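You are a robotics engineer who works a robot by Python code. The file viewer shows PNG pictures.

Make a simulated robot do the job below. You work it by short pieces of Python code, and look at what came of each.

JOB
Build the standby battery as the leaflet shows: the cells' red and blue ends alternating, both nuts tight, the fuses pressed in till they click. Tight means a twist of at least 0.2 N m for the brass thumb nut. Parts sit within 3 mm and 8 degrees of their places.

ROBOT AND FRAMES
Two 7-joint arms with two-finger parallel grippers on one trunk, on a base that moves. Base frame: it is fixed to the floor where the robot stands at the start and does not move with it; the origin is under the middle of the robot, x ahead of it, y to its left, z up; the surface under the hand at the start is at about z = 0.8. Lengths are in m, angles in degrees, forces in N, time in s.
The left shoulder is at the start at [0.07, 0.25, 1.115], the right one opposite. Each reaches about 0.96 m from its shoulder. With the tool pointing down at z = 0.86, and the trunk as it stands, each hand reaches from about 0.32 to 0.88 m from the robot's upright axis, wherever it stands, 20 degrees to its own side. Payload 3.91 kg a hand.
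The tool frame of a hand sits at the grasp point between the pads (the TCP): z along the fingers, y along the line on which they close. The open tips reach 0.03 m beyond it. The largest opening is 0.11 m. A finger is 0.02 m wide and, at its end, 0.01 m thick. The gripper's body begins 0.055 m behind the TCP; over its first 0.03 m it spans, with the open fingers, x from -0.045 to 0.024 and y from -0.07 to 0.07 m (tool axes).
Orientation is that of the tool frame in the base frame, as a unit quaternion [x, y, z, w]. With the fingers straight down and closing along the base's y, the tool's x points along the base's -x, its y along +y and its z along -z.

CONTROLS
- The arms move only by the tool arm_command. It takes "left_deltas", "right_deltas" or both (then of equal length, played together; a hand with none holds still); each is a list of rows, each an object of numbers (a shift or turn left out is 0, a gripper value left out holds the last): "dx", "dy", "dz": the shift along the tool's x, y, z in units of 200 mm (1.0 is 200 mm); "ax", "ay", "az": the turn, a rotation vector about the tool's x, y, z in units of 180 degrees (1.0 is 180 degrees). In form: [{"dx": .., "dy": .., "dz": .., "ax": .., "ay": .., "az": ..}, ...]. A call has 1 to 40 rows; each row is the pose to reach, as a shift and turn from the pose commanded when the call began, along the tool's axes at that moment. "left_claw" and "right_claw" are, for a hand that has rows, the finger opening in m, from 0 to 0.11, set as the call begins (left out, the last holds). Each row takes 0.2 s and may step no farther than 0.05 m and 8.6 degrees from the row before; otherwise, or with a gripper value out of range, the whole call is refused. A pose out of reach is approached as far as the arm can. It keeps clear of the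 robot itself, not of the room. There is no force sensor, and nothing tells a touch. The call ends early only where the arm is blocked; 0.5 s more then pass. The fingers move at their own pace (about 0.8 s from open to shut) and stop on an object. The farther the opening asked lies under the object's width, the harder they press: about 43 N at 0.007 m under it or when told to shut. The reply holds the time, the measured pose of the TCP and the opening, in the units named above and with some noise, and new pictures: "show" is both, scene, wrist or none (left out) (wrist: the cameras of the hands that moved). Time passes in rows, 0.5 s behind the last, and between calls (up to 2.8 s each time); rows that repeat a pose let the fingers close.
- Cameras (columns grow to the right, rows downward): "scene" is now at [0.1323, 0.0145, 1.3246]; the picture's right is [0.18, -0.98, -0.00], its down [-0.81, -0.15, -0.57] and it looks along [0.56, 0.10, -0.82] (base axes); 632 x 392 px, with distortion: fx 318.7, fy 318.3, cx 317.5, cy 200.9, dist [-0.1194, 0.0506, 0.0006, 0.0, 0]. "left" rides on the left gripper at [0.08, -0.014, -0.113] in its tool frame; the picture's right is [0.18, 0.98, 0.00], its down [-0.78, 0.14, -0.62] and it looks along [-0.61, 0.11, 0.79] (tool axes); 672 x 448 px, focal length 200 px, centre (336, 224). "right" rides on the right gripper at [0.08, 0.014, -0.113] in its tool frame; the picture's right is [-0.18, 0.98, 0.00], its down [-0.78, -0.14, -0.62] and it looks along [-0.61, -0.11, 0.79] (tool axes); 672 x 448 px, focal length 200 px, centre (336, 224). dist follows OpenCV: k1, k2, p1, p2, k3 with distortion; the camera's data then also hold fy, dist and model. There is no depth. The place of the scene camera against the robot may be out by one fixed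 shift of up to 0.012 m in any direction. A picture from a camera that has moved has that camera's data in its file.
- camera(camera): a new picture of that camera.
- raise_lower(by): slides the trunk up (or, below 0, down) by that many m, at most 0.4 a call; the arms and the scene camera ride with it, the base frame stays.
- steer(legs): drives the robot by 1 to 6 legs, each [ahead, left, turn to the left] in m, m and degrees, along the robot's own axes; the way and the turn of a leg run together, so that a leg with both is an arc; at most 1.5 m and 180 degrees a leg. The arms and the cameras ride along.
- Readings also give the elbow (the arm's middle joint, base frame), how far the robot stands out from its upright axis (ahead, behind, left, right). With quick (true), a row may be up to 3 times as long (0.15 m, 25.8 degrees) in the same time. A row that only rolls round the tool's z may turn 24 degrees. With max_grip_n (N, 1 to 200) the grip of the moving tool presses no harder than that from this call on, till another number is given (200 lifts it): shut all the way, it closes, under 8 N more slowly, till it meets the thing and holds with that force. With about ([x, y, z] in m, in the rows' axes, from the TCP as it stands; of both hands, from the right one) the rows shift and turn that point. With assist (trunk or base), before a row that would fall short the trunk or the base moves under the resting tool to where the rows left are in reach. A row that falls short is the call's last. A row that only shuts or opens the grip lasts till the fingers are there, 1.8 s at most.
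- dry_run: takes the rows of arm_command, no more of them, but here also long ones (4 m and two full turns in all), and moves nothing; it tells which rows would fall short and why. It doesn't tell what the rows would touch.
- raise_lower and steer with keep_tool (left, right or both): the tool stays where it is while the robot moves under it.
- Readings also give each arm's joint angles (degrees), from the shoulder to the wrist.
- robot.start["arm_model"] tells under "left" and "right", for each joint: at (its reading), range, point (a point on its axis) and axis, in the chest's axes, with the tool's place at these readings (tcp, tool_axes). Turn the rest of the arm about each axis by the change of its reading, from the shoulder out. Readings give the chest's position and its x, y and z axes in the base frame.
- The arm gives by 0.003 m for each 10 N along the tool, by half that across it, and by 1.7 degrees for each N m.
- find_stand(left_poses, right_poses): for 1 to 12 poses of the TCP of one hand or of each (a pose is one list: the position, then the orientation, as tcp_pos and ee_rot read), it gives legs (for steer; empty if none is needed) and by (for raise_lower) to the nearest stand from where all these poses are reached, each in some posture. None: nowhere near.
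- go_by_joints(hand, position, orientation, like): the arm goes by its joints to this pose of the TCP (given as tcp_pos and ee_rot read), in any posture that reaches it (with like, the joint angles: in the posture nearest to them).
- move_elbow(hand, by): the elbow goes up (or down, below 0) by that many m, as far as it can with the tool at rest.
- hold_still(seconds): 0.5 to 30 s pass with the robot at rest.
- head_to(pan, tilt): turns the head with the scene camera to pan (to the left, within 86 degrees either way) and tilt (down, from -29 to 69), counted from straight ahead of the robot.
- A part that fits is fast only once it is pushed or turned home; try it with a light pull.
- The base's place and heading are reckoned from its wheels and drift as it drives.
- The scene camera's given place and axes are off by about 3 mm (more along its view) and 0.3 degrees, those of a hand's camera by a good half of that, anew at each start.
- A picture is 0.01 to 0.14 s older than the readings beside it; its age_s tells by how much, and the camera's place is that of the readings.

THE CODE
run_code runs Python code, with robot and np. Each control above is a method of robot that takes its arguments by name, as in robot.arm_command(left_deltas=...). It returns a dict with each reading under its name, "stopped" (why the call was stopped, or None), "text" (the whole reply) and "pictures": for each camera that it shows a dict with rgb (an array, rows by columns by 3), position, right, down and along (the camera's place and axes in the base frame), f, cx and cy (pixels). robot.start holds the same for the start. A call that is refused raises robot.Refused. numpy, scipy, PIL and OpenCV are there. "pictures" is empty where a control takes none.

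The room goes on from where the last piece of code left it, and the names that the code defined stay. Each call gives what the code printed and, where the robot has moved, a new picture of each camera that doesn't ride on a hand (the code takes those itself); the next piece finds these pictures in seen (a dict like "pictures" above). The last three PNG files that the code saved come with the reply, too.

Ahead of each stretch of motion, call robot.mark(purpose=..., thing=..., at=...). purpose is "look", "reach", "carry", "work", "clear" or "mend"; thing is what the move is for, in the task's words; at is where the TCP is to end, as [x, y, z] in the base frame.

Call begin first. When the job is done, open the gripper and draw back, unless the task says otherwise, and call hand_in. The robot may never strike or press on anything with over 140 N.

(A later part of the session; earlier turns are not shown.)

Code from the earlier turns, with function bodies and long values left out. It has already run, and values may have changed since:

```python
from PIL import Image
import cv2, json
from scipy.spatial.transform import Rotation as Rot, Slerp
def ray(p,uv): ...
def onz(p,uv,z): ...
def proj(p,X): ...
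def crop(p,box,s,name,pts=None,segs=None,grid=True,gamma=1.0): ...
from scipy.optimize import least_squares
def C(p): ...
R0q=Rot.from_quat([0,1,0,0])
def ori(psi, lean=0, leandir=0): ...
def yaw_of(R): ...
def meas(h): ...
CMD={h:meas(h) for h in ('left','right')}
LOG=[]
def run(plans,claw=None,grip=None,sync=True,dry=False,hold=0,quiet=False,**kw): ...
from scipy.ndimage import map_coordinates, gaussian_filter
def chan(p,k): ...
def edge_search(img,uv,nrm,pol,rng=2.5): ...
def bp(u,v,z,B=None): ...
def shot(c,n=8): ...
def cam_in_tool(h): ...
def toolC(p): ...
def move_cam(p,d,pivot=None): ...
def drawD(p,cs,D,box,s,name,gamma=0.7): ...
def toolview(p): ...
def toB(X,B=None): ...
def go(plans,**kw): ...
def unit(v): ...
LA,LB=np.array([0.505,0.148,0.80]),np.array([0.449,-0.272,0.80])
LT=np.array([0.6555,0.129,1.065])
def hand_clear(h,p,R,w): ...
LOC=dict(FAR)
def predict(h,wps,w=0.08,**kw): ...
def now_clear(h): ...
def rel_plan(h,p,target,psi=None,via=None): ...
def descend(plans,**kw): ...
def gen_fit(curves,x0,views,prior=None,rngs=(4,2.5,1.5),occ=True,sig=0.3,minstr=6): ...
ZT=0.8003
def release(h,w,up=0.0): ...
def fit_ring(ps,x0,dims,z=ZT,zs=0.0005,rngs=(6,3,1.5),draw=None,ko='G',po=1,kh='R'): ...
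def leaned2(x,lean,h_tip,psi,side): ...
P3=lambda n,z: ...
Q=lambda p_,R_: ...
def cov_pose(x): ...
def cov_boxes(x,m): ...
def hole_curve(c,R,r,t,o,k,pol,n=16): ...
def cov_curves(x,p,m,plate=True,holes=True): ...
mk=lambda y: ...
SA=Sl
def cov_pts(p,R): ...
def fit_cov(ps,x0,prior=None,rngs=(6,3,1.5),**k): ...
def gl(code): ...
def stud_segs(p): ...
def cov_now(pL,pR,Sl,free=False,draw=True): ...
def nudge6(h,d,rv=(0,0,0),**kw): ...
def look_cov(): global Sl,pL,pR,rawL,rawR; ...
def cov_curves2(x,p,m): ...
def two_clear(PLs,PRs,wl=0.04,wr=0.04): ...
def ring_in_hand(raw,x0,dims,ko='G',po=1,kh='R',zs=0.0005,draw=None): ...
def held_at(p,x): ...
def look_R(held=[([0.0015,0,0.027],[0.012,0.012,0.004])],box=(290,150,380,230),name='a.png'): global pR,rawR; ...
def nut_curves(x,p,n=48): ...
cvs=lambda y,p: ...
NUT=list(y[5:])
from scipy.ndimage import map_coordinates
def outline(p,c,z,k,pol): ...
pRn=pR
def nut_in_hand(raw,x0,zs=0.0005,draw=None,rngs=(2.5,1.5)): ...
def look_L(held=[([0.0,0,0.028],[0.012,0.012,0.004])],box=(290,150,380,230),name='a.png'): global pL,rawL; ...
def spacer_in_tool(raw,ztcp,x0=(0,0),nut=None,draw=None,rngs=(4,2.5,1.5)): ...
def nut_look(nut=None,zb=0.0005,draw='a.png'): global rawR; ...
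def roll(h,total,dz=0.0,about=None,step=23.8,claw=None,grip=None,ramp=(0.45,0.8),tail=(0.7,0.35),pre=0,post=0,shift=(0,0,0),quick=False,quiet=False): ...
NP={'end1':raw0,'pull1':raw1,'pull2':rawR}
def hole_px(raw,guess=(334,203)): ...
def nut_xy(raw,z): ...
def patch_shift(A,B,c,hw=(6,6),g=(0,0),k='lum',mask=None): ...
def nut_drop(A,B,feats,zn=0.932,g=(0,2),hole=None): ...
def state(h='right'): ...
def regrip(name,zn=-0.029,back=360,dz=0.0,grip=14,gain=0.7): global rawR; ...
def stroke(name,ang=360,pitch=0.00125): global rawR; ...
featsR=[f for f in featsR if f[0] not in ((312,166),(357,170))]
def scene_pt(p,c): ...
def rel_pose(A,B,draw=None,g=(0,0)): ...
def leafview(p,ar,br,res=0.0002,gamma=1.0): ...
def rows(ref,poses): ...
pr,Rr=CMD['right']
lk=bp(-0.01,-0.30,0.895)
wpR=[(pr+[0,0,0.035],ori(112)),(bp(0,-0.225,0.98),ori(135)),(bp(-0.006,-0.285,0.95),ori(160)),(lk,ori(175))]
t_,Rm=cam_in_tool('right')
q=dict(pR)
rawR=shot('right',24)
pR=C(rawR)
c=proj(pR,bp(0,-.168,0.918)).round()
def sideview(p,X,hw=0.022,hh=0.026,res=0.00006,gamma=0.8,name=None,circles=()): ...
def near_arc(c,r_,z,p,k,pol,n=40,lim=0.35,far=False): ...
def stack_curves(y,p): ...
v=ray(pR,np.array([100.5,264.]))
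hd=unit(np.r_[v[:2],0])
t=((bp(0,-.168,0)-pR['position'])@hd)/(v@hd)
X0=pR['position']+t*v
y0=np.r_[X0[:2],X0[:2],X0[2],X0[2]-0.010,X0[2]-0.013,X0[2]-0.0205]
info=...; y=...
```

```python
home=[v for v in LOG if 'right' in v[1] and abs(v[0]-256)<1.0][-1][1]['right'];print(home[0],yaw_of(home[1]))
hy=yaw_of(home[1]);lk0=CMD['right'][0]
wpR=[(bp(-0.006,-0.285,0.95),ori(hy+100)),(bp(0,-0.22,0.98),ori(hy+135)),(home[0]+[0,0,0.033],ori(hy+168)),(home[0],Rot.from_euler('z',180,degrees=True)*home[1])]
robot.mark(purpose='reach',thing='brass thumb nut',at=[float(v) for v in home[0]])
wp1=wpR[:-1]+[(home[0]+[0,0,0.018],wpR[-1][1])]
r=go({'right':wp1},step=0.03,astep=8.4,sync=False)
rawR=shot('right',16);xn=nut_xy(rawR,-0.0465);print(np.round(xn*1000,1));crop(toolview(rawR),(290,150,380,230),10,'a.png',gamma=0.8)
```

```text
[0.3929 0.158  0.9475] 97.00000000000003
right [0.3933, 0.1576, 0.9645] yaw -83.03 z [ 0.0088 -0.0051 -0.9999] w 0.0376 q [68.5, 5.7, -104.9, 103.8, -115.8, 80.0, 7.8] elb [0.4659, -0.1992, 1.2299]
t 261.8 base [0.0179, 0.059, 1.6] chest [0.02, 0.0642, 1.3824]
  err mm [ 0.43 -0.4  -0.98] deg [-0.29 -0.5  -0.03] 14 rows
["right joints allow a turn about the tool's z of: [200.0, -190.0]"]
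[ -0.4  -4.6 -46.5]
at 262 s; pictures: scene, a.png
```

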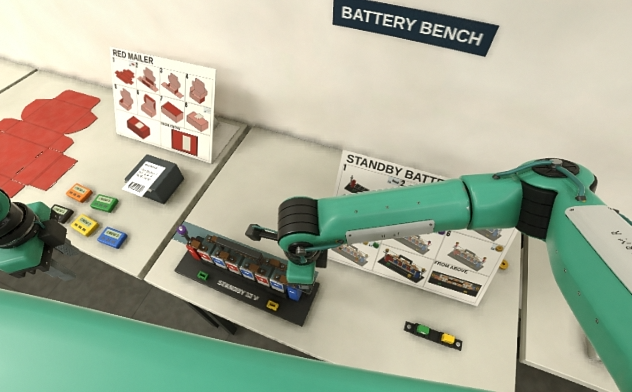

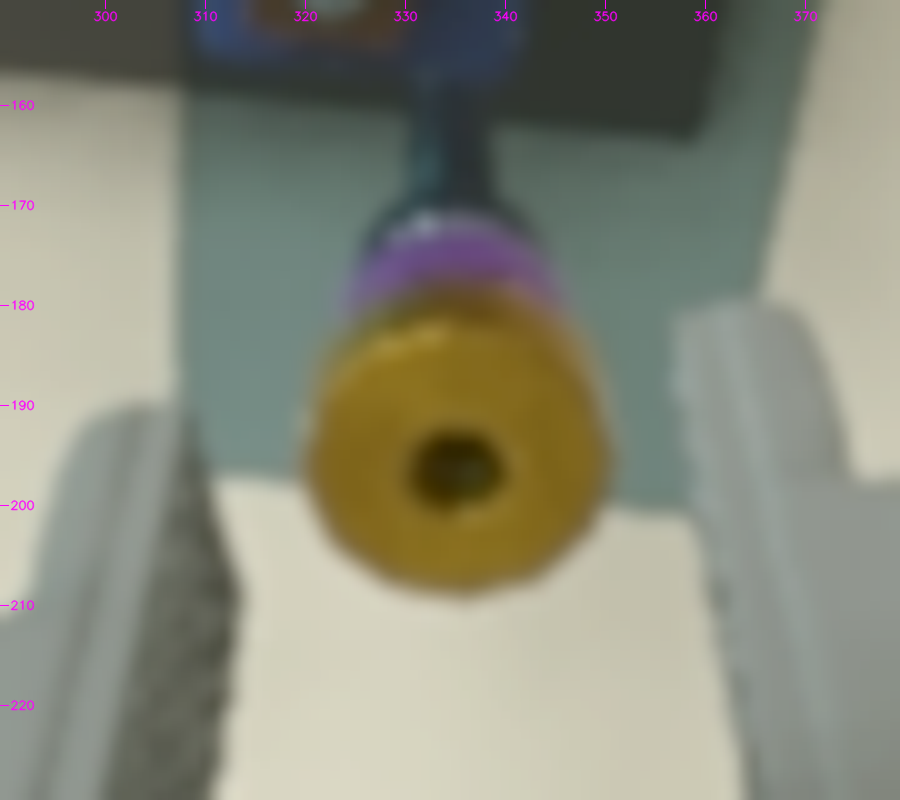

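```python
pc,Rc_=CMD['right']
r=descend({'right':[(pc+Rc_.apply([-0.002,0,0.0172]),Rc_)]},step=0.009,quiet=True);print('open ',state())
rawR=shot('right',16);NP['o4']=rawR;xn=nut_xy(rawR,-0.0285);print(np.round(xn*1000,1))
robot.mark(purpose='work',thing='brass thumb nut',at=[float(v) for v in home[0]-[0,0,0.003]])
pc,Rc_=CMD['right'];sh=Rc_.apply([0.4*xn[1],0.6*xn[0],0]) if np.hypot(*xn[:2])>0.001 else np.zeros(3)
run({'right':[(pc+sh,Rc_)]},claw={'right':0.0},grip=14,sync=False,quiet=True);print('shut ',state())
NP['g4']=shot('right',16);rel_pose(NP['o4'],NP['g4'])
stroke('4',180);rel_pose(NP['e2'],NP['e4']);nut_drop(NP['e3'],NP['e4'],featsR,g=(0,0))
Image.fromarray(np.hstack([crop(toolview(NP[k]),(300,140,370,225),6,None,gamma=0.7) for k in ('e3','g4','e4')])).save('b.png')
```

```text
["right joints allow a turn about the tool's z of: [200.0, -190.0]"]
open  p [0.3947 0.156  0.9482] err [ 1.6 -0.  -0.1] rot [-0.29 -0.5  -0.19] w 0.0376 q7 7.3
[ -1.3  -1.8 -28.5]
["right joints allow a turn about the tool's z of: [200.0, -190.0]"]
shut  p [0.3942 0.1565 0.9473] err [ 1.7  1.3 -1. ] rot [-0.06 -0.41 -0.03] w 0.0245 q7 7.4
cam [-0.91 -0.81  0.33] [ 0.17 -0.04 -0.02] 35 med 0.07
turn  p [0.3941 0.1572 0.9478] err [1.6 2.  0.1] rot [-0.05 -0.57 -0.84] w 0.0245 q7 167.4 None
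  hole [334.5315 204.7425]
cam [-0.9  -2.06 -1.54] [ 0.4  -0.35 -0.08] 56 med 0.03
cam [-1.46 -1.22 -0.43] [ 0.38 -0.1  -0.96] [ 0.05 -0.07  0.07 -0.13  0.07  0.19 -0.15  0.    0.03  0.02 -0.03 -0.02  0.   -0.03 -0.46  0.14]
nut dz mm -0.29 [0.0469 0.0007]
at 267 s; pictures: scene, b.png
```

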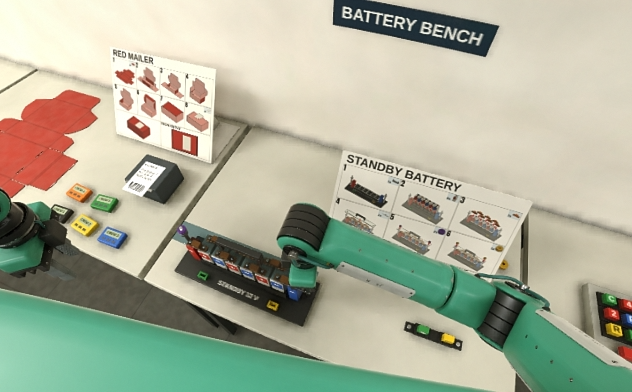

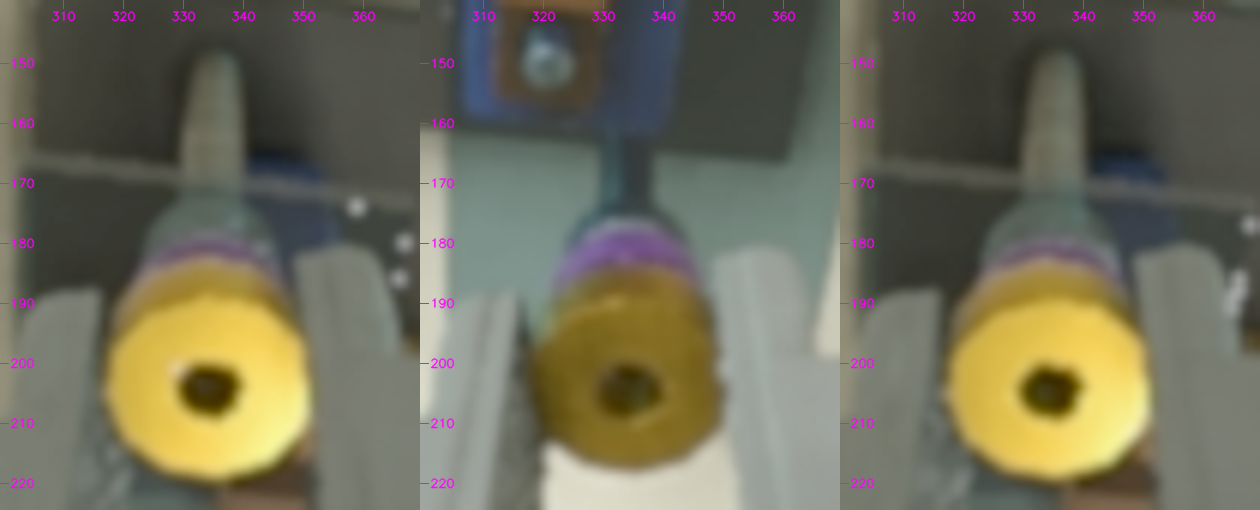

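```python
def gapm(raw):
    hp=hole_px(raw);a_=chan(raw,'purple')[:,331:338].mean(1);g_=np.gradient(gaussian_filter(a_,0.5));i=170+g_[170:184].argmax();rim=i+0.5*(g_[i-1]-g_[i+1])/(g_[i-1]-2*g_[i]+g_[i+1])
    tv=toolview(raw);zt_=-0.0205+(hp[1]-202)*0.0007;X=onz(tv,hp,zt_);v=ray(tv,np.array([hp[0],rim]));t=(X[1]+0.011-tv['position'][1])/v[1];return round((zt_-(tv['position'][2]+t*v[2]))*1000,1)
featsR2=[f for f in featsR if f[0] not in ((334,177),)]+[((335,173),0.90,(10,3),'lum')]
regrip('5',zn=-0.027,gain=0.4);stroke('5');rel_pose(NP['e2'],NP['e5']);nut_drop(NP['e4'],NP['e5'],featsR2,g=(0,0));print(gapm(NP['e4']),gapm(NP['e5']))
Image.fromarray(np.hstack([crop(toolview(NP[k]),(300,140,370,225),6,None,gamma=0.7) for k in ('e4','g5','e5')])).save('b.png')
```

```text
open  p [0.3923 0.1569 0.9478] err [-0.2  1.7  0.1] rot [ 0.02 -0.32  0.06] w 0.0375 q7 -164.3
  nut in tool [ -1.1  -0.8 -27. ]
["right joints allow a turn about the tool's z of: [360.0, -10.0]"]
shut  p [0.3938 0.1569 0.9478] err [0.9 1.3 0.1] rot [-0.13 -0.49  0.13] w 0.0246 q7 -164.5
  hole [334.4405 203.9452]
turn  p [0.3945 0.1554 0.9465] err [ 1.6 -0.2  0.1] rot [-0.39 -0.27 -0.19] w 0.0260 q7 167.4 None
  hole [334.7246 205.5949]
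cam [ 0.1  -1.65 -2.06] [-0.01 -0.07  0.1 ] 55 med 0.02
cam [ 0.99  0.36 -0.6 ] [-0.41  0.27  0.19] [-0.04 -0.01 -0.19 -0.2   0.16  0.04  0.    0.08  0.03 -0.03 -0.01  0.02  0.27 -0.15 -0.08  0.22]
nut dz mm -0.8 [0.0171 0.0002]
21.6 20.6
at 277 s; pictures: scene, b.png
```

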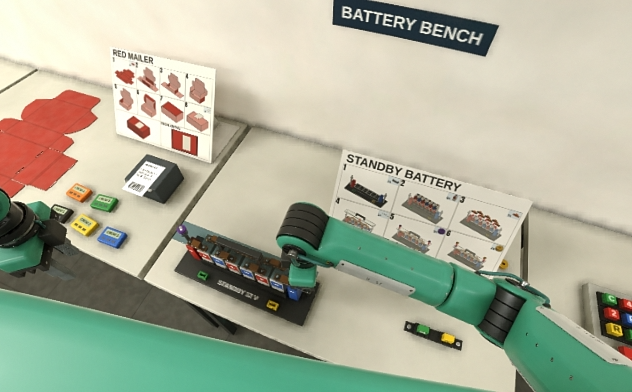

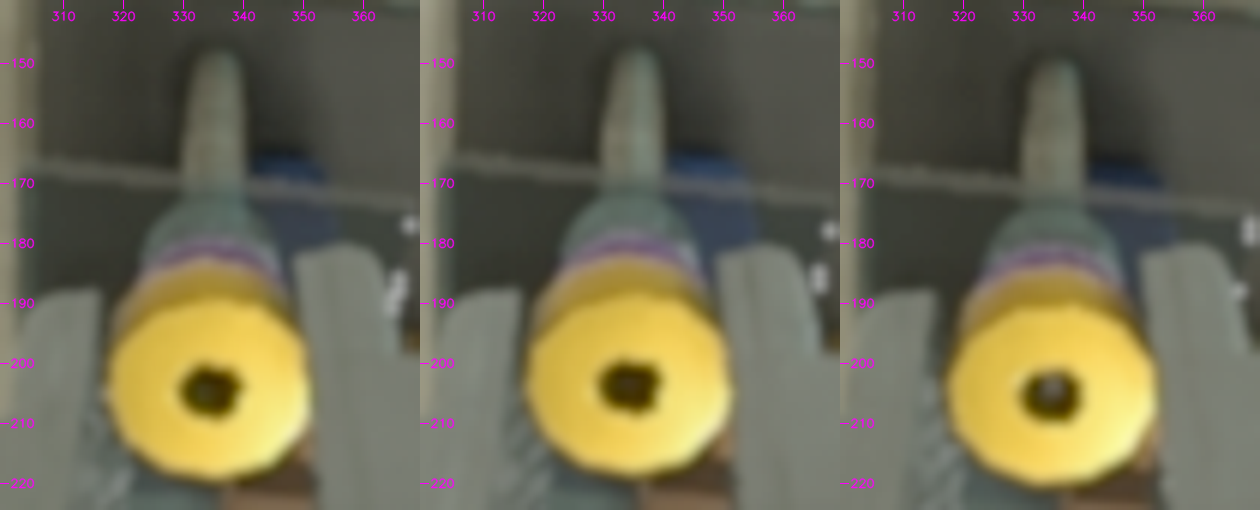

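```python
def nut_phase(raw,ztop=None,verbose=False):
    """direction of a flat's normal against the closing line (degrees, counter-clockwise from above, mod 30)"""
    tv=toolview(raw);hp=hole_px(raw);zt_=-0.0205+(hp[1]-202)*0.0007 if ztop is None else ztop;c=onz(tv,hp,zt_)
    A=np.radians(np.arange(0,360,2.));R_=np.arange(0.010,0.016,0.00005);im=chan(raw,'R')+chan(raw,'G');ro=[];st=[]
    for t_ in A:
        uv=proj(tv,c+np.outer(R_,[np.cos(t_),np.sin(t_),0]));g=-np.gradient(gaussian_filter(map_coordinates(im,[uv[:,1],uv[:,0]],order=3),6));ro.append(R_[g.argmax()]);st.append(g.max())
    ro=np.array(ro);w=np.array(st)/np.max(st)
    if raw['w']<0.03: w=w*(np.abs(np.cos(A))<0.85)
    M=np.c_[np.ones(len(A)),np.cos(A),np.sin(A),np.cos(2*A),np.sin(2*A),np.cos(3*A),np.sin(3*A),np.cos(4*A),np.sin(4*A),np.cos(12*A),np.sin(12*A)]
    k=least_squares(lambda k:(M@k-ro)*w/1e-4,np.linalg.lstsq(M*w[:,None],ro*w,rcond=None)[0],loss='cauchy').x
    return round((np.degrees(np.arctan2(k[-1],k[-2]))/12+30)%30-15,1),round(np.hypot(*k[-2:])*1000,2)
for k in ('down3','s0','open1','g1','s1b','e1','o2','g2','e2','o3','g3','e3','r3','o4','e4','o5','g5','e5'): print(k,nut_phase(NP[k]),NP[k]['w'])
```

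```text
down3 (8.0, 0.08) 0.0244
s0 (7.9, 0.14) 0.0244
open1 (9.4, 0.17) 0.0406
g1 (8.4, 0.18) 0.0247
s1b (8.2, 0.15) 0.0247
e1 (8.9, 0.13) 0.0247
o2 (7.5, 0.17) 0.0378
g2 (8.7, 0.14) 0.0244
e2 (7.7, 0.15) 0.0244
o3 (8.4, 0.15) 0.0376
g3 (8.1, 0.16) 0.0243
e3 (8.9, 0.17) 0.0243
r3 (8.6, 0.18) 0.0376
o4 (1.8, 0.1) 0.0376
e4 (8.4, 0.15) 0.0245
o5 (7.7, 0.16) 0.0375
g5 (7.7, 0.18) 0.0246
e5 (-5.6, 0.16) 0.026
at 277 s; pictures: none, as the robot has not moved
```

```python
regrip('6',zn=-0.027,back=346.5,grip=22,gain=0.4);print(nut_phase(NP['o6']),nut_phase(NP['g6']))
stroke('6a',20);print(nut_phase(NP['e6a']))
Image.fromarray(np.hstack([crop(toolview(NP[k]),(300,140,370,225),6,None,gamma=0.7) for k in ('o6','g6','e6a')])).save('b.png')
```

```text
open  p [0.3941 0.1559 0.946 ] err [ 1.2  0.3 -0.4] rot [-0.2  -0.64  0.01] w 0.0382 q7 -150.9
  nut in tool [ -0.3  -1.3 -27. ]
["right joints allow a turn about the tool's z of: [360.0, -20.0]"]
shut  p [0.3952 0.1565 0.9464] err [ 2.1  0.4 -0. ] rot [-0.27 -0.55  0.01] w 0.0259 q7 -151.2
  hole [334.4414 204.2966]
(9.2, 0.19) (8.6, 0.2)
turn  p [0.3957 0.1568 0.946 ] err [ 2.6  0.7 -0.3] rot [-0.17 -0.38  0.26] w 0.0250 q7 -132.0 None
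  hole [334.4297 203.9622]
(-2.6, 0.2)
at 283 s; pictures: scene, b.png
```

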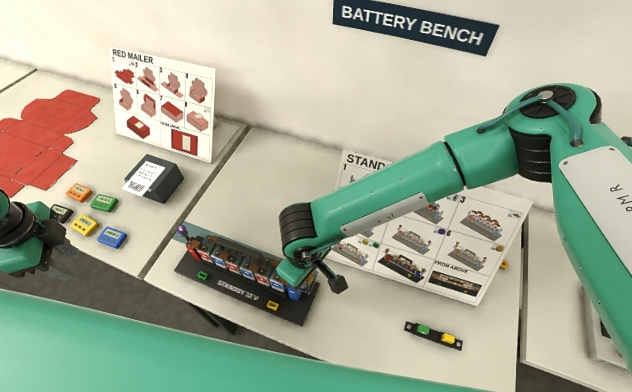

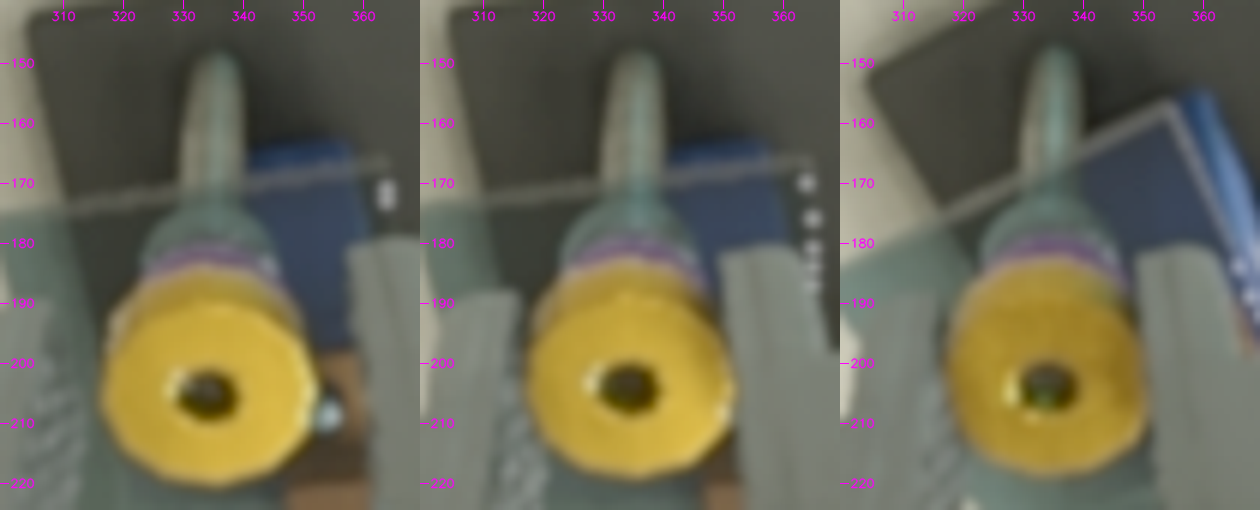

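```python
def rel_pose2(A,B,draw=None):
    """pose of B's camera given A's, by warped patches; returns B's corrected picture"""
    pA=A if A.get('cal') else C(A);pB=C(B);a=gaussian_filter(chan(A,'lum'),0.8);b=gaussian_filter(chan(B,'lum'),0.8)
    m=np.zeros(a.shape,np.uint8);m[10:222,10:-10]=1;m[170:,290:380]=0
    cs=cv2.goodFeaturesToTrack(a.astype(np.float32),90,0.005,10,mask=m,blockSize=7)[:,0];d=np.zeros(6)
    e1=unit(LB-LA);nl=unit(np.cross(e1,LT-LA));Y,X=np.mgrid[-7:8,-7:8];off=np.c_[X.ravel(),Y.ravel()]
    for it in range(3):
        q=move_cam(pB,d);obs=[]
        for c in cs:
            P=scene_pt(pA,c)
            if P is None or P[2]<0.5: continue
            n=nl if P[2]>0.8125 or abs((P-LA)@nl)<1e-6 else np.array([0,0,1.])
            v=ray(pA,(c+off).astype(float));Q=pA['position']+v*(((P-pA['position'])@n)/(v@n))[:,None];uv=proj(q,Q)
            if uv.min()<3 or uv[:,0].max()>668 or uv[:,1].max()>222: continue
            ta=map_coordinates(a,[c[1]+off[:,1],c[0]+off[:,0]],order=1)
            s=least_squares(lambda x:map_coordinates(b,[uv[:,1]+x[1],uv[:,0]+x[0]],order=1)*x[2]+x[3]-ta,[0,0,1,0],diff_step=None,x_scale=[1,1,.1,10])
            if np.std(s.fun)/np.std(ta)<0.25: obs.append((P,proj(q,P)+s.x[:2]))
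        f=lambda d:np.ravel([(proj(move_cam(pB,d),P)-uv)/0.15 for P,uv in obs])
        s=least_squares(f,d,loss='cauchy',x_scale=1e-3);d=s.x
    q=move_cam(pB,d);ya,yb=yaw_of(toolC(pA)[1]),yaw_of(toolC(q)[1])
    print('yaw change %.2f'%((yb-ya+180)%360-180),'n',len(obs),'med',np.round(np.median(np.abs(s.fun))*0.15,2),'shift',np.round((toolC(q)[0]-toolC(pA)[0])*1000,1));return q
for a_,b_,cm in (('o6','g6',0),('o6','e6a',-20),('r3','o6',-13.5),('r3','e5',0),('r3','e3',0),('r3','o5',0),('r3','g5',0),('r3','e4',0),('r3','e2',0),('r3','e1',0)):
    print(a_,b_,'commanded',cm,end=' ');rel_pose2(NP[a_],NP[b_])
```

```text
o6 g6 commanded 0 yaw change 1.12 n 71 med 0.02 shift [0.3 0.5 0.6]
o6 e6a commanded -20 yaw change -18.72 n 52 med 0.06 shift [-0.8  1.2 -1.2]
r3 o6 commanded -13.5 yaw change -14.22 n 74 med 0.04 shift [-0.2 -2.2 -1. ]
r3 e5 commanded 0 yaw change 0.11 n 78 med 0.03 shift [ 0.7 -2.5 -0.3]
r3 e3 commanded 0 yaw change 0.91 n 75 med 0.02 shift [ 0.4 -1.4  0.6]
r3 o5 commanded 0 yaw change -0.19 n 78 med 0.03 shift [-0.7 -2.5  0.7]
r3 g5 commanded 0 yaw change 0.36 n 78 med 0.03 shift [ 0.4 -1.3  0.8]
r3 e4 commanded 0 yaw change 0.05 n 78 med 0.02 shift [ 0.4 -2.5  1. ]
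r3 e2 commanded 0 yaw change 0.10 n 78 med 0.03 shift [ 0.4 -1.1  1.8]
r3 e1 commanded 0 yaw change 0.23 n 78 med 0.02 shift [ 0.5 -1.6  3.7]
at 283 s; pictures: none, as the robot has not moved
```

```python
pref=C(NP['r3']);Xr=onz(pref,hole_px(NP['r3']),0.9305);print(toB(Xr))
for k in ('g1','e1','o2','g2','e2','o3','g3','e3','r3','e4','o5','g5','e5','o6','g6','e6a'):
    print(k,end=' ');q=rel_pose2(NP['r3'],NP[k]);hp=hole_px(NP[k]);v=ray(q,hp);hd=unit(np.r_[v[:2],0]);X=q['position']+v*(((Xr-q['position'])@hd)/(v@hd))
    print('     nut top dz %.2f mm, side %.2f'%((X[2]-Xr[2])*1000,np.cross(hd,X-Xr)[2]*1000),'gapm',gapm(NP[k]))
print('g4',gapm(NP['g4']),'o4',gapm(NP['o4']),'s1a',gapm(NP['s1a']))
```

```text
[ 0.0004 -0.1648  0.9305]
g1 yaw change -11.73 n 74 med 0.04 shift [ 0.3 -0.2  6.3]
     nut top dz 3.86 mm, side -0.02 gapm 25.2
e1 yaw change 0.23 n 78 med 0.02 shift [ 0.5 -1.6  3.7]
     nut top dz 2.76 mm, side -0.12 gapm 23.5
o2 yaw change 0.48 n 75 med 0.02 shift [ 1.6 -0.7  3. ]
     nut top dz 2.53 mm, side 0.08 gapm 24.1
g2 yaw change 0.17 n 75 med 0.03 shift [0.2 0.3 3. ]
     nut top dz 2.85 mm, side -0.03 gapm 24.4
e2 yaw change 0.10 n 78 med 0.03 shift [ 0.4 -1.1  1.8]
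     nut top dz 1.54 mm, side -0.06 gapm 22.6
o3 yaw change 0.06 n 75 med 0.02 shift [0.1 0.  1.9]
     nut top dz 1.68 mm, side -0.15 gapm 23.5
g3 yaw change 0.28 n 78 med 0.03 shift [ 0.2 -0.7  1.6]
     nut top dz 1.50 mm, side -0.09 gapm 23.2
e3 yaw change 0.91 n 75 med 0.02 shift [ 0.4 -1.4  0.6]
     nut top dz 0.34 mm, side -0.14 gapm 21.7
r3 yaw change 0.00 n 74 med 0.0 shift [0. 0. 0.]
     nut top dz 0.00 mm, side 0.00 gapm 22.5
e4 yaw change 0.05 n 78 med 0.02 shift [ 0.4 -2.5  1. ]
     nut top dz -0.38 mm, side -0.03 gapm 21.6
o5 yaw change -0.19 n 78 med 0.03 shift [-0.7 -2.5  0.7]
     nut top dz -0.25 mm, side 0.01 gapm 21.2
g5 yaw change 0.36 n 78 med 0.03 shift [ 0.4 -1.3  0.8]
     nut top dz -0.01 mm, side -0.01 gapm 21.3
e5 yaw change 0.11 n 78 med 0.03 shift [ 0.7 -2.5 -0.3]
     nut top dz -0.65 mm, side -0.11 gapm 20.6
o6 yaw change -14.22 n 74 med 0.04 shift [-0.2 -2.2 -1. ]
     nut top dz -0.91 mm, side 0.04 gapm 21.5
g6 yaw change -13.11 n 74 med 0.04 shift [ 0.2 -1.6 -0.3]
     nut top dz -1.17 mm, side -0.05 gapm 21.4
e6a yaw change -33.02 n 38 med 0.06 shift [-1.3 -0.6 -2.3]
     nut top dz -3.48 mm, side 1.20 gapm 21.2
g4 23.4 o4 23.6 s1a 26.8
at 283 s; pictures: none, as the robot has not moved
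```

```python
def twist_step(deg,name,ref,grip=None):
    r=roll('right',deg,claw=0.0 if grip else None,grip=grip,pre=2 if grip else 0,quiet=True);print(state())
    NP[name]=shot('right',16);rel_pose2(NP[ref],NP[name]);print('   phase',nut_phase(NP[name]))
twist_step(1.5,'t1','e6a',grip=38)
```

```text
p [0.394  0.1565 0.946 ] err [ 0.9  0.4 -0.3] rot [-0.18 -0.37  0.67] w 0.0246 q7 -131.0
yaw change -0.77 n 73 med 0.03 shift [-0.1 -0.1 -0. ]
   phase (-2.2, 0.2)
at 284 s; pictures: scene
```

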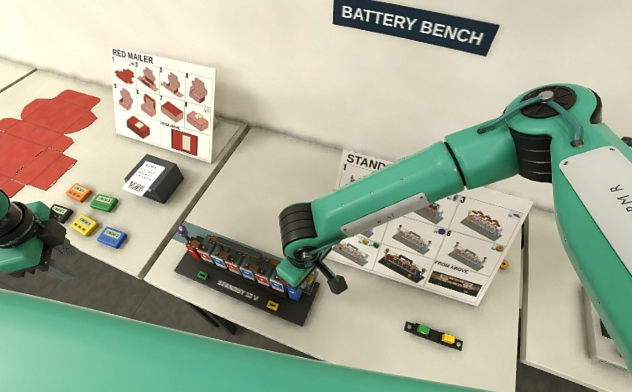

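```python
robot.mark(purpose='clear',thing='brass thumb nut',at=[float(v) for v in CMD['right'][0]+[0,0,0.035]])
r=release('right',0.042);print(state())
NP['rt']=shot('right',24);rel_pose2(NP['t1'],NP['rt'])
S=SA;crop(S,(470,180,550,320),8,'a.png',segs=[proj(S,LB+np.outer(np.linspace(0,1,10),LT-LA))])
# planes of the leaflet's right edge in two pictures
def edge_pts(p,a,b,k,pol,rng=14,n=14):
    t=np.linspace(0,1,n)[:,None];uv=np.array(a)+(np.array(b)-np.array(a))*t;d=unit(np.array(b,float)-a);nn=np.tile([d[1],-d[0]],(n,1));e,s=edge_search(chan(p,k),uv,nn,pol,rng);return uv+nn*e[:,None],s
E1,s1_=edge_pts(pRn,(420,72),(660,38),'lum',1,6);print(np.round(s1_))
crop(pRn,(400,20,672,110),4,'b.png',pts=E1)
```

```text
["right joints allow a turn about the tool's z of: [350.0, -40.0]"]
p [0.3941 0.1556 0.947 ] err [ 1.  -0.5  0.7] rot [-0.24 -0.28  0.01] w 0.0418 q7 -130.5
yaw change -0.77 n 77 med 0.02 shift [-1.4 -0.5  0.3]
[50. 46. 41. 37. 27. 25. 26. 24. 24. 22. 19. 21. 22. 17.]
at 285 s; pictures: scene, a.png, b.png
```

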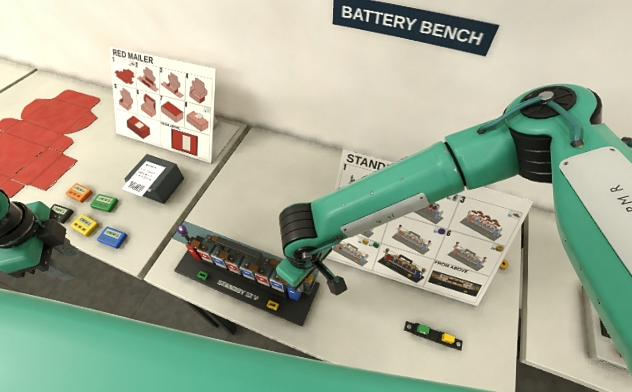

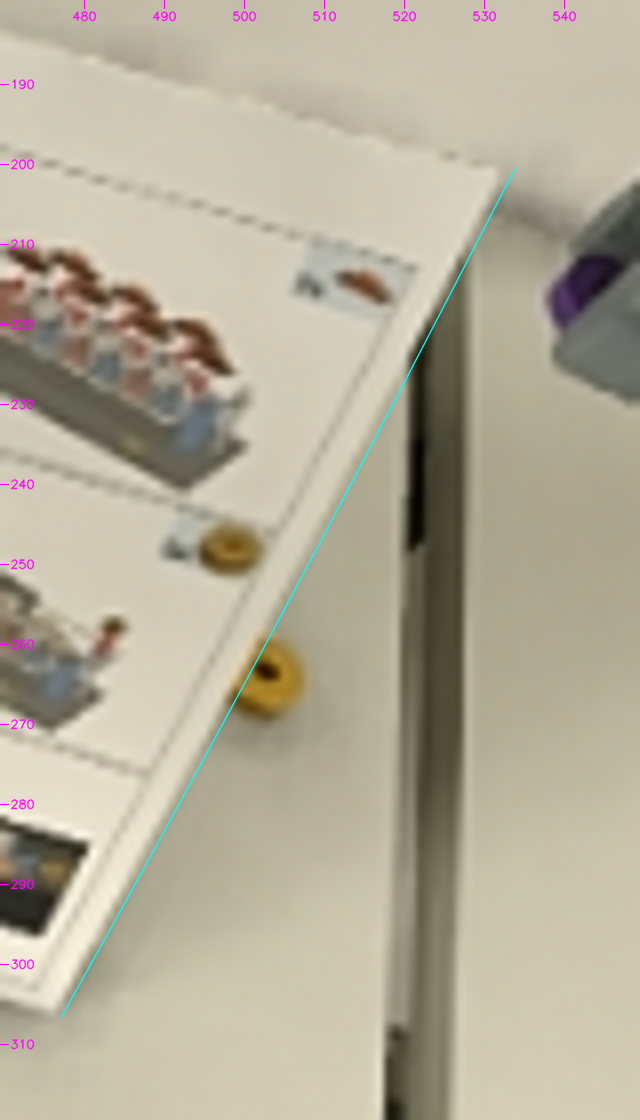

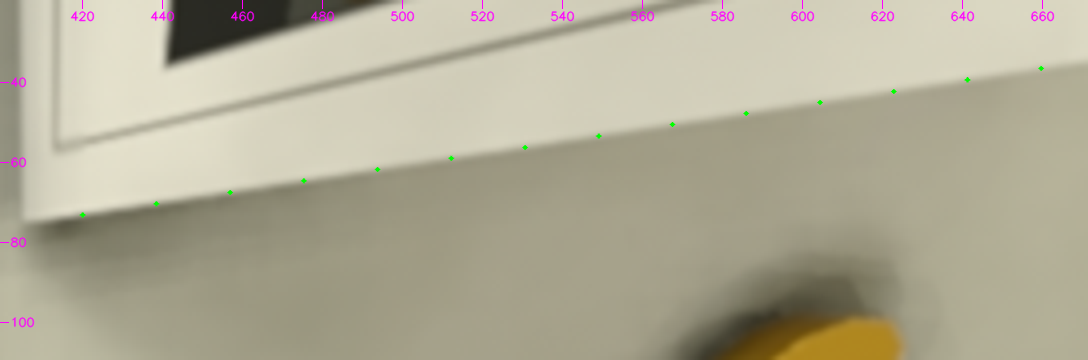

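```python
n2=LOC['n2'][:2];pr,Rr=meas('right')
def nut_pose(psi,lean,h_tip=0.0025):
    R=ori(psi,lean,psi);tip=np.r_[n2,ZT+h_tip];return tip-R.apply([0,0,0.03]),R
for psi in (30,45,60):
    for lean in (0,5,7,9):
        g,Rg=nut_pose(psi,lean);print(psi,lean,np.round(Rg.as_matrix()[:,2],2),[hand_clear('right',g-Rg.apply([0,0,h_]),Rg,0.042)[0] for h_ in (0,0.03,0.06,0.1)])
g,Rg=nut_pose(50,7);hov=g-Rg.apply([0,0,0.028])
wpR=[(pr+[0,0,0.05],Rr),(np.array([0.38,-0.20,0.99]),None),(np.array([0.43,-0.385,0.97]),ori(50,3,50)),(hov+[-0.02,-0.035,0.045],Rg),(hov,Rg)]
predict('right',wpR,0.042,step=0.045)
run({'right':wpR},dry=True,step=0.045);
```

```text
30 0 [ 0.  0. -1.] [6, 5, 6, 1]
30 5 [ 0.08  0.04 -1.  ] [16, 16, 6, 5]
30 7 [ 0.11  0.06 -0.99] [22, 16, 9, 9]
30 9 [ 0.14  0.08 -0.99] [26, 16, 12, 13]
45 0 [ 0.  0. -1.] [6, 5, 2, 1]
45 5 [ 0.06  0.06 -1.  ] [19, 15, 13, 15]
45 7 [ 0.09  0.09 -0.99] [26, 18, 17, 21]
45 9 [ 0.11  0.11 -0.99] [26, 21, 21, 27]
60 0 [ 0.  0. -1.] [6, 5, 11, 11]
60 5 [ 0.04  0.08 -1.  ] [22, 23, 23, 24]
60 7 [ 0.06  0.11 -0.99] [29, 28, 28, 31]
60 9 [ 0.08  0.14 -0.99] [32, 32, 32, 37]
[0.394 0.156 0.971] [  85.   -1. -121.  104. -103.   62. -131.] 0 [ 0.49 -0.15  1.34] arm 223 hand (138, 442)
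[0.393 0.128 0.996] [  89.    4. -120.  110. -103.   62. -130.] 0 [ 0.49 -0.18  1.36] arm 233 hand (149, 438)
[0.391 0.084 0.996] [  89.    9. -122.  116. -106.   61. -128.] 0 [ 0.49 -0.22  1.37] arm 230 hand (144, 432)
[0.39  0.04  0.995] [  90.   15. -125.  120. -110.   60. -128.] 0 [ 0.49 -0.26  1.37] arm 227 hand (140, 427)
[ 0.388 -0.004  0.994] [  91.   22. -128.  124. -113.   59. -128.] 0 [ 0.47 -0.31  1.38] arm 224 hand (136, 421)
[ 0.386 -0.048  0.993] [  93.   28. -131.  128. -116.   57. -130.] 0 [ 0.46 -0.35  1.39] arm 222 hand (132, 416)
[ 0.384 -0.091  0.992] [  94.   35. -135.  130. -119.   56. -132.] 0 [ 0.43 -0.39  1.39] arm 218 hand (128, 410)
[ 0.383 -0.135  0.991] [  96.   42. -139.  132. -121.   54. -136.] 0 [ 0.4  -0.44  1.4 ] arm 214 hand (124, 405)
[ 0.382 -0.179  0.99 ] [  99.   50. -143.  132. -122.   52. -142.] 0 [ 0.37 -0.47  1.41] arm 210 hand (119, 399)
[ 0.387 -0.223  0.987] [ 102.   57. -147.  131. -121.   50. -150.] 0 [ 0.33 -0.51  1.42] arm 199 hand (108, 386)
[ 0.398 -0.265  0.983] [ 103.   65. -147.  128. -118.   50. -161.] 0 [ 0.28 -0.54  1.41] arm 183 hand (92, 369)
[ 0.409 -0.307  0.978] [ 104.   71. -147.  124. -114.   50. -171.] 0 [ 0.25 -0.55  1.4 ] arm 171 hand (88, 351)
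[ 0.42  -0.349  0.974] [ 104.   73. -147.  121. -115.   49. -172.] 19 [ 0.23 -0.56  1.4 ] arm 168 hand (104, 333)
[ 0.446 -0.381  0.962] [ 102.   72. -147.  116. -116.   46. -172.] 35 [ 0.24 -0.56  1.4 ] arm 156 hand (107, 303)
[ 0.484 -0.385  0.942] [ 100.   66. -147.  109. -113.   40. -172.] 38 [ 0.27 -0.54  1.4 ] arm 125 hand (82, 264)
[ 0.524 -0.385  0.922] [  97.   61. -147.  102. -111.   34. -172.] 43 [ 0.31 -0.52  1.39] arm 96 hand (61, 226)
[ 0.558 -0.378  0.898] [  93.   55. -147.   96. -108.   29. -172.] 45 [ 0.34 -0.5   1.38] arm 68 hand (46, 194)
[ 0.572 -0.359  0.872] [  90.   50. -147.   91. -105.   26. -172.] 41 [ 0.37 -0.48  1.37] arm 42 hand (28, 183)
[ 0.577 -0.35   0.86 ] [  89.   48. -147.   89. -104.   25. -172.] 39 [ 0.38 -0.46  1.36] arm 31 hand (21, 180)
19 rows: right hand would fall short: row 13, 14, 15, 16, 17, 18, 19 (row 13: joint 3, 7 at its end (1 is at the shoulder); short by 0.03 m and 1.0 degrees; another posture of the arm reaches the last pose; with assist the robot looks for a place from which the rows are in reach)
at 285 s; pictures: scene
```

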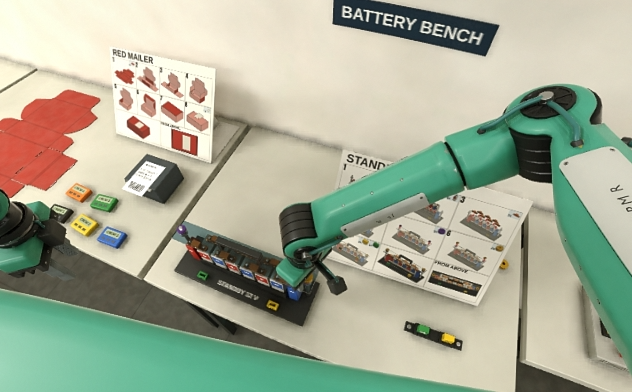

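```python
e1_=unit(LB-LA);nl=unit(np.cross(e1_,LT-LA));v=ray(pRn,E1);Q=pRn['position']+v*(((LA-pRn['position'])@nl)/(v@nl))[:,None];print('edge along board',np.round((Q-LB)@e1_*1000,1),np.round(Q[:,2],2))
v=ray(SA,np.array([[531.7,201.],[502.3,258.5],[476.3,305.5]]));Q=SA['position']+v*(((LA-SA['position'])@nl)/(v@nl))[:,None];print(np.round((Q-LB)@e1_*1000,1),np.round(Q[:,2],3))
LB=LB-0.003*e1_
def nut_pose(psi,ly,lx,h_tip=0.0028):
    R=Rot.from_euler('z',psi,degrees=True)*Rot.from_euler('yx',[-ly,lx],degrees=True)*R0q;tip=np.r_[n2,ZT+h_tip];return tip-R.apply([0,0,0.03]),R
for psi in (-20,-8,5,20):
    for ly,lx in ((0,0),(0,3),(0,4),(0,5),(8,3)):
        g,Rg=nut_pose(psi,ly,lx);print(psi,ly,lx,np.round(Rg.as_matrix()[:,2],2),[hand_clear('right',g-Rg.apply([0,0,h_]),Rg,0.04)[0] for h_ in (0,0.015,0.03,0.05)])
```

```text
edge along board [-5.  -5.1 -5.1 -5.2 -5.3 -5.3 -5.3 -5.3 -5.4 -5.4 -5.4 -5.4 -5.4 -5.5] [0.81 0.83 0.84 0.84 0.85 0.86 0.86 0.87 0.87 0.88 0.88 0.89 0.89 0.89]
[-4.6 -3.  -3.3] [1.063 0.932 0.802]
-20 0 0 [ 0.  0. -1.] [9, 9, 7, 12]
-20 0 3 [ 0.02  0.05 -1.  ] [17, 19, 20, 21]
-20 0 4 [ 0.02  0.07 -1.  ] [20, 23, 25, 21]
-20 0 5 [ 0.03  0.08 -1.  ] [22, 25, 29, 22]
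-20 8 3 [ 0.15  0.   -0.99] [14, 18, 14, 2]
-8 0 0 [ 0.  0. -1.] [9, 8, 7, 12]
-8 0 3 [ 0.01  0.05 -1.  ] [20, 21, 20, 15]
-8 0 4 [ 0.01  0.07 -1.  ] [23, 25, 24, 17]
-8 0 5 [ 0.01  0.09 -1.  ] [27, 28, 25, 20]
-8 8 3 [ 0.15  0.03 -0.99] [21, 16, 10, 9]
5 0 0 [ 0.  0. -1.] [10, 7, 8, 8]
5 0 3 [-0.    0.05 -1.  ] [20, 19, 20, 17]
5 0 4 [-0.01  0.07 -1.  ] [24, 24, 22, 20]
5 0 5 [-0.01  0.09 -1.  ] [28, 28, 25, 23]
5 8 3 [ 0.13  0.06 -0.99] [23, 20, 19, 17]
20 0 0 [ 0.  0. -1.] [10, 7, 8, 11]
20 0 3 [-0.02  0.05 -1.  ] [20, 19, 19, 20]
20 0 4 [-0.02  0.07 -1.  ] [24, 22, 23, 23]
20 0 5 [-0.03  0.08 -1.  ] [28, 26, 27, 26]
20 8 3 [ 0.11  0.1  -0.99] [31, 28, 24, 20]
at 285 s; pictures: none, as the robot has not moved
```

```python
g,Rg=nut_pose(3,0,3.5,0.003);hov=g-Rg.apply([0,0,0.022])
wpR=[(pr+[0,0,0.05],ori(60)),(np.array([0.38,-0.20,0.99]),ori(15)),(np.array([0.42,-0.385,0.96]),ori(3)),(hov+[-0.015,-0.035,0.025],Rg),(hov,Rg)]
predict('right',wpR,0.042,step=0.045)
run({'right':wpR},dry=True,step=0.045);
```

```text
[0.394 0.156 0.971] [  85.   -0. -121.  104. -103.   62. -130.] 0 [ 0.49 -0.15  1.34] arm 223 hand (138, 441)
[0.393 0.128 0.996] [  88.    4. -120.  110. -103.   63. -125.] 0 [ 0.49 -0.18  1.36] arm 232 hand (149, 437)
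[0.391 0.083 0.996] [  89.   10. -121.  115. -106.   62. -120.] 0 [ 0.49 -0.23  1.36] arm 228 hand (145, 432)
[0.389 0.039 0.995] [  89.   16. -123.  120. -109.   62. -115.] 0 [ 0.48 -0.27  1.37] arm 225 hand (142, 427)
[ 0.388 -0.006  0.994] [  90.   23. -125.  124. -112.   61. -111.] 0 [ 0.47 -0.32  1.37] arm 222 hand (139, 423)
[ 0.386 -0.05   0.993] [  90.   30. -128.  127. -115.   61. -109.] 0 [ 0.45 -0.36  1.37] arm 219 hand (136, 420)
[ 0.384 -0.094  0.992] [  91.   38. -130.  130. -117.   60. -108.] 0 [ 0.43 -0.41  1.38] arm 215 hand (133, 417)
[ 0.382 -0.139  0.991] [  92.   45. -133.  131. -119.   59. -108.] 0 [ 0.39 -0.45  1.38] arm 211 hand (131, 414)
[ 0.382 -0.183  0.99 ] [  94.   53. -136.  132. -120.   58. -109.] 0 [ 0.35 -0.49  1.39] arm 206 hand (128, 408)
[ 0.386 -0.227  0.985] [  96.   61. -138.  130. -119.   56. -114.] 0 [ 0.31 -0.52  1.39] arm 195 hand (118, 396)
[ 0.395 -0.27   0.979] [  97.   67. -140.  127. -117.   55. -121.] 0 [ 0.27 -0.54  1.39] arm 179 hand (108, 380)
[ 0.404 -0.313  0.972] [  99.   72. -141.  123. -114.   53. -128.] 0 [ 0.24 -0.56  1.39] arm 168 hand (103, 364)
[ 0.414 -0.356  0.964] [ 100.   76. -142.  118. -111.   52. -134.] 0 [ 0.22 -0.57  1.39] arm 165 hand (101, 347)
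[ 0.442 -0.383  0.948] [  98.   74. -141.  111. -105.   49. -140.] 0 [ 0.23 -0.56  1.39] arm 147 hand (94, 314)
[ 0.481 -0.384  0.927] [  94.   67. -139.  103.  -99.   44. -144.] 0 [ 0.27 -0.54  1.38] arm 112 hand (64, 275)
[ 0.52  -0.384  0.906] [  89.   62. -136.   94.  -92.   42. -149.] 0 [ 0.31 -0.52  1.37] arm 82 hand (47, 236)
[ 0.559 -0.381  0.884] [  84.   56. -133.   85.  -84.   41. -156.] 0 [ 0.33 -0.5   1.35] arm 60 hand (47, 198)
[ 0.577 -0.36   0.864] [  81.   52. -131.   80.  -82.   40. -155.] 0 [ 0.36 -0.48  1.33] arm 34 hand (30, 183)
[ 0.582 -0.348  0.855] [  80.   50. -131.   79.  -82.   39. -155.] 0 [ 0.37 -0.47  1.32] arm 21 hand (22, 180)
19 rows: every row is in reach
at 285 s; pictures: scene
```

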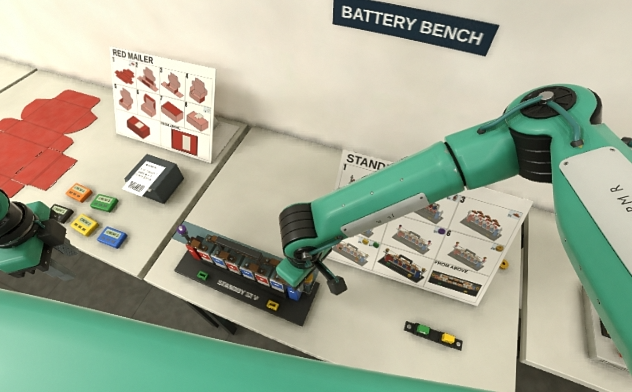

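```python
robot.mark(purpose='reach',thing='brass thumb nut',at=[float(v) for v in g])
r=go({'right':wpR},step=0.04,claw={'right':0.04},grip=200)
rawR=shot('right',16);pR=C(rawR)
def fit_nut(ps,x0,z=ZT,zs=0.0003,rngs=(5,3,1.5),draw=None):
    cv=lambda x,p:nut_curves(np.r_[x,NUT],p)
    x,info=gen_fit(cv,np.r_[x0[:2],z],ps,prior=lambda x:[(x[2]-z)/zs],rngs=rngs,minstr=3);print('nut',x,info['n'],info['med'])
    if draw:
        c=proj(ps[0],x).round();drawD(ps[0],cv(x,ps[0]),info['Ds'][0],(c[0]-45,c[1]-40,c[0]+45,c[1]+40),10,draw,gamma=.8)
    return x
xn=fit_nut([pR],n2,draw='a.png');print(onz(pR,hole_px(rawR,proj(pR,xn+[0,0,0.01])),ZT+0.01),now_clear('right'))
S=C(shot('scene',12));crop(S,(440,150,632,340),5,'b.png')
```

```text
right [0.5809, -0.3482, 0.8543] yaw 2.98 z [-0.0016  0.062  -0.9981] w 0.0402 q [73.8, 53.0, -119.6, 80.2, -89.8, 44.8, -152.9] elb [0.3447, -0.4885, 1.2997]
t 289.5 base [0.0179, 0.059, 1.6] chest [0.0202, 0.0625, 1.3796]
  err mm [-1.13 -0.38 -0.9 ] deg [ 0.06 -0.09 -0.02] 21 rows
["right joints allow a turn about the tool's z of: [320.0, -10.0]"]
nut [ 0.5816 -0.3425  0.7988] 64 0.4
right arm 21 hand (23, 182)
[ 0.5798 -0.3425  0.8103] None
at 289 s; pictures: scene, a.png, b.png
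```

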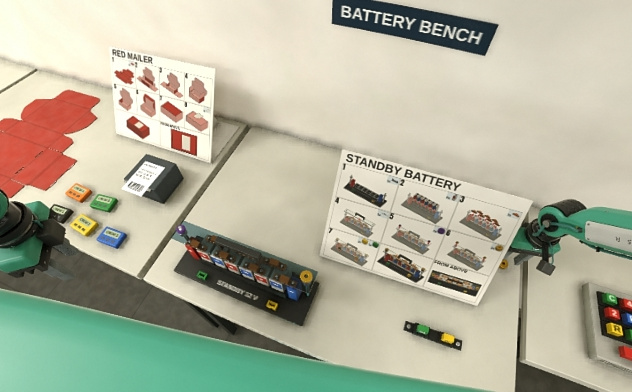

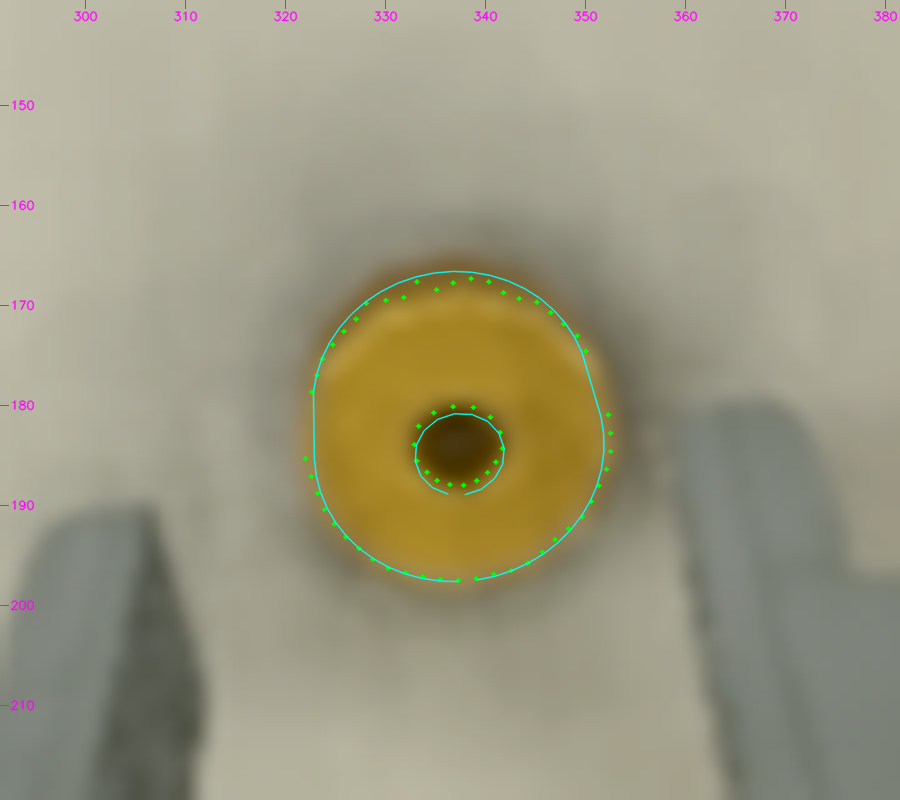

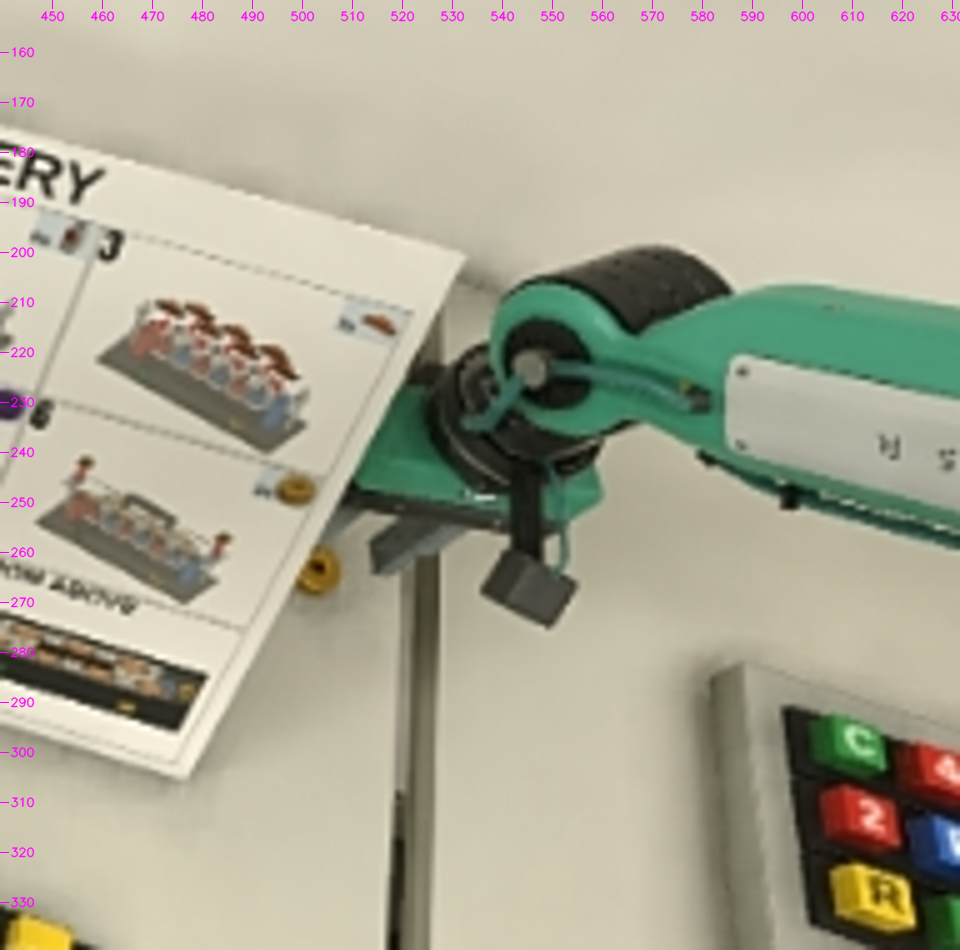

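```python
xn=onz(pR,hole_px(rawR,proj(pR,xn+[0,0,0.01])),ZT+0.01);t,R=toolC(pR)
tgt=np.r_[xn[:2],ZT+0.0033]-R.apply([0,0,0.03])
r=descend({'right':rel_plan('right',pR,tgt,via=0.3)},step=0.01)
rawR=shot('right',16);pR=C(rawR);t,R=toolC(pR);X=onz(pR,hole_px(rawR),ZT+0.01);print('tips',t+R.apply([0,0,0.03]),'nut top',X,'in tool',R.inv().apply(X-[0,0,0.004]-t),nut_phase(rawR));now_clear('right')
crop(toolview(rawR),(290,150,380,230),10,'a.png',gamma=0.8);NP['n2open']=rawR
```

```text
right [0.5791, -0.3435, 0.8328] yaw 2.98 z [-0.0016  0.062  -0.9981] w 0.0402 q [71.2, 51.2, -119.4, 77.8, -90.0, 42.9, -152.9] elb [0.3493, -0.4843, 1.2866]
t 290.5 base [0.018, 0.059, 1.6] chest [0.0204, 0.0626, 1.3796]
  err mm [-0.72  0.56 -0.17] deg [ 0.06 -0.09 -0.02] 4 rows
["right joints allow a turn about the tool's z of: [320.0, -10.0]"]
tips [ 0.5788 -0.3415  0.8032] nut top [ 0.579  -0.3425  0.8103] in tool [-0.0002 -0.0009  0.0268] (4.0, 0.17)
right arm 18 hand (19, 184)
at 290 s; pictures: scene, a.png
```

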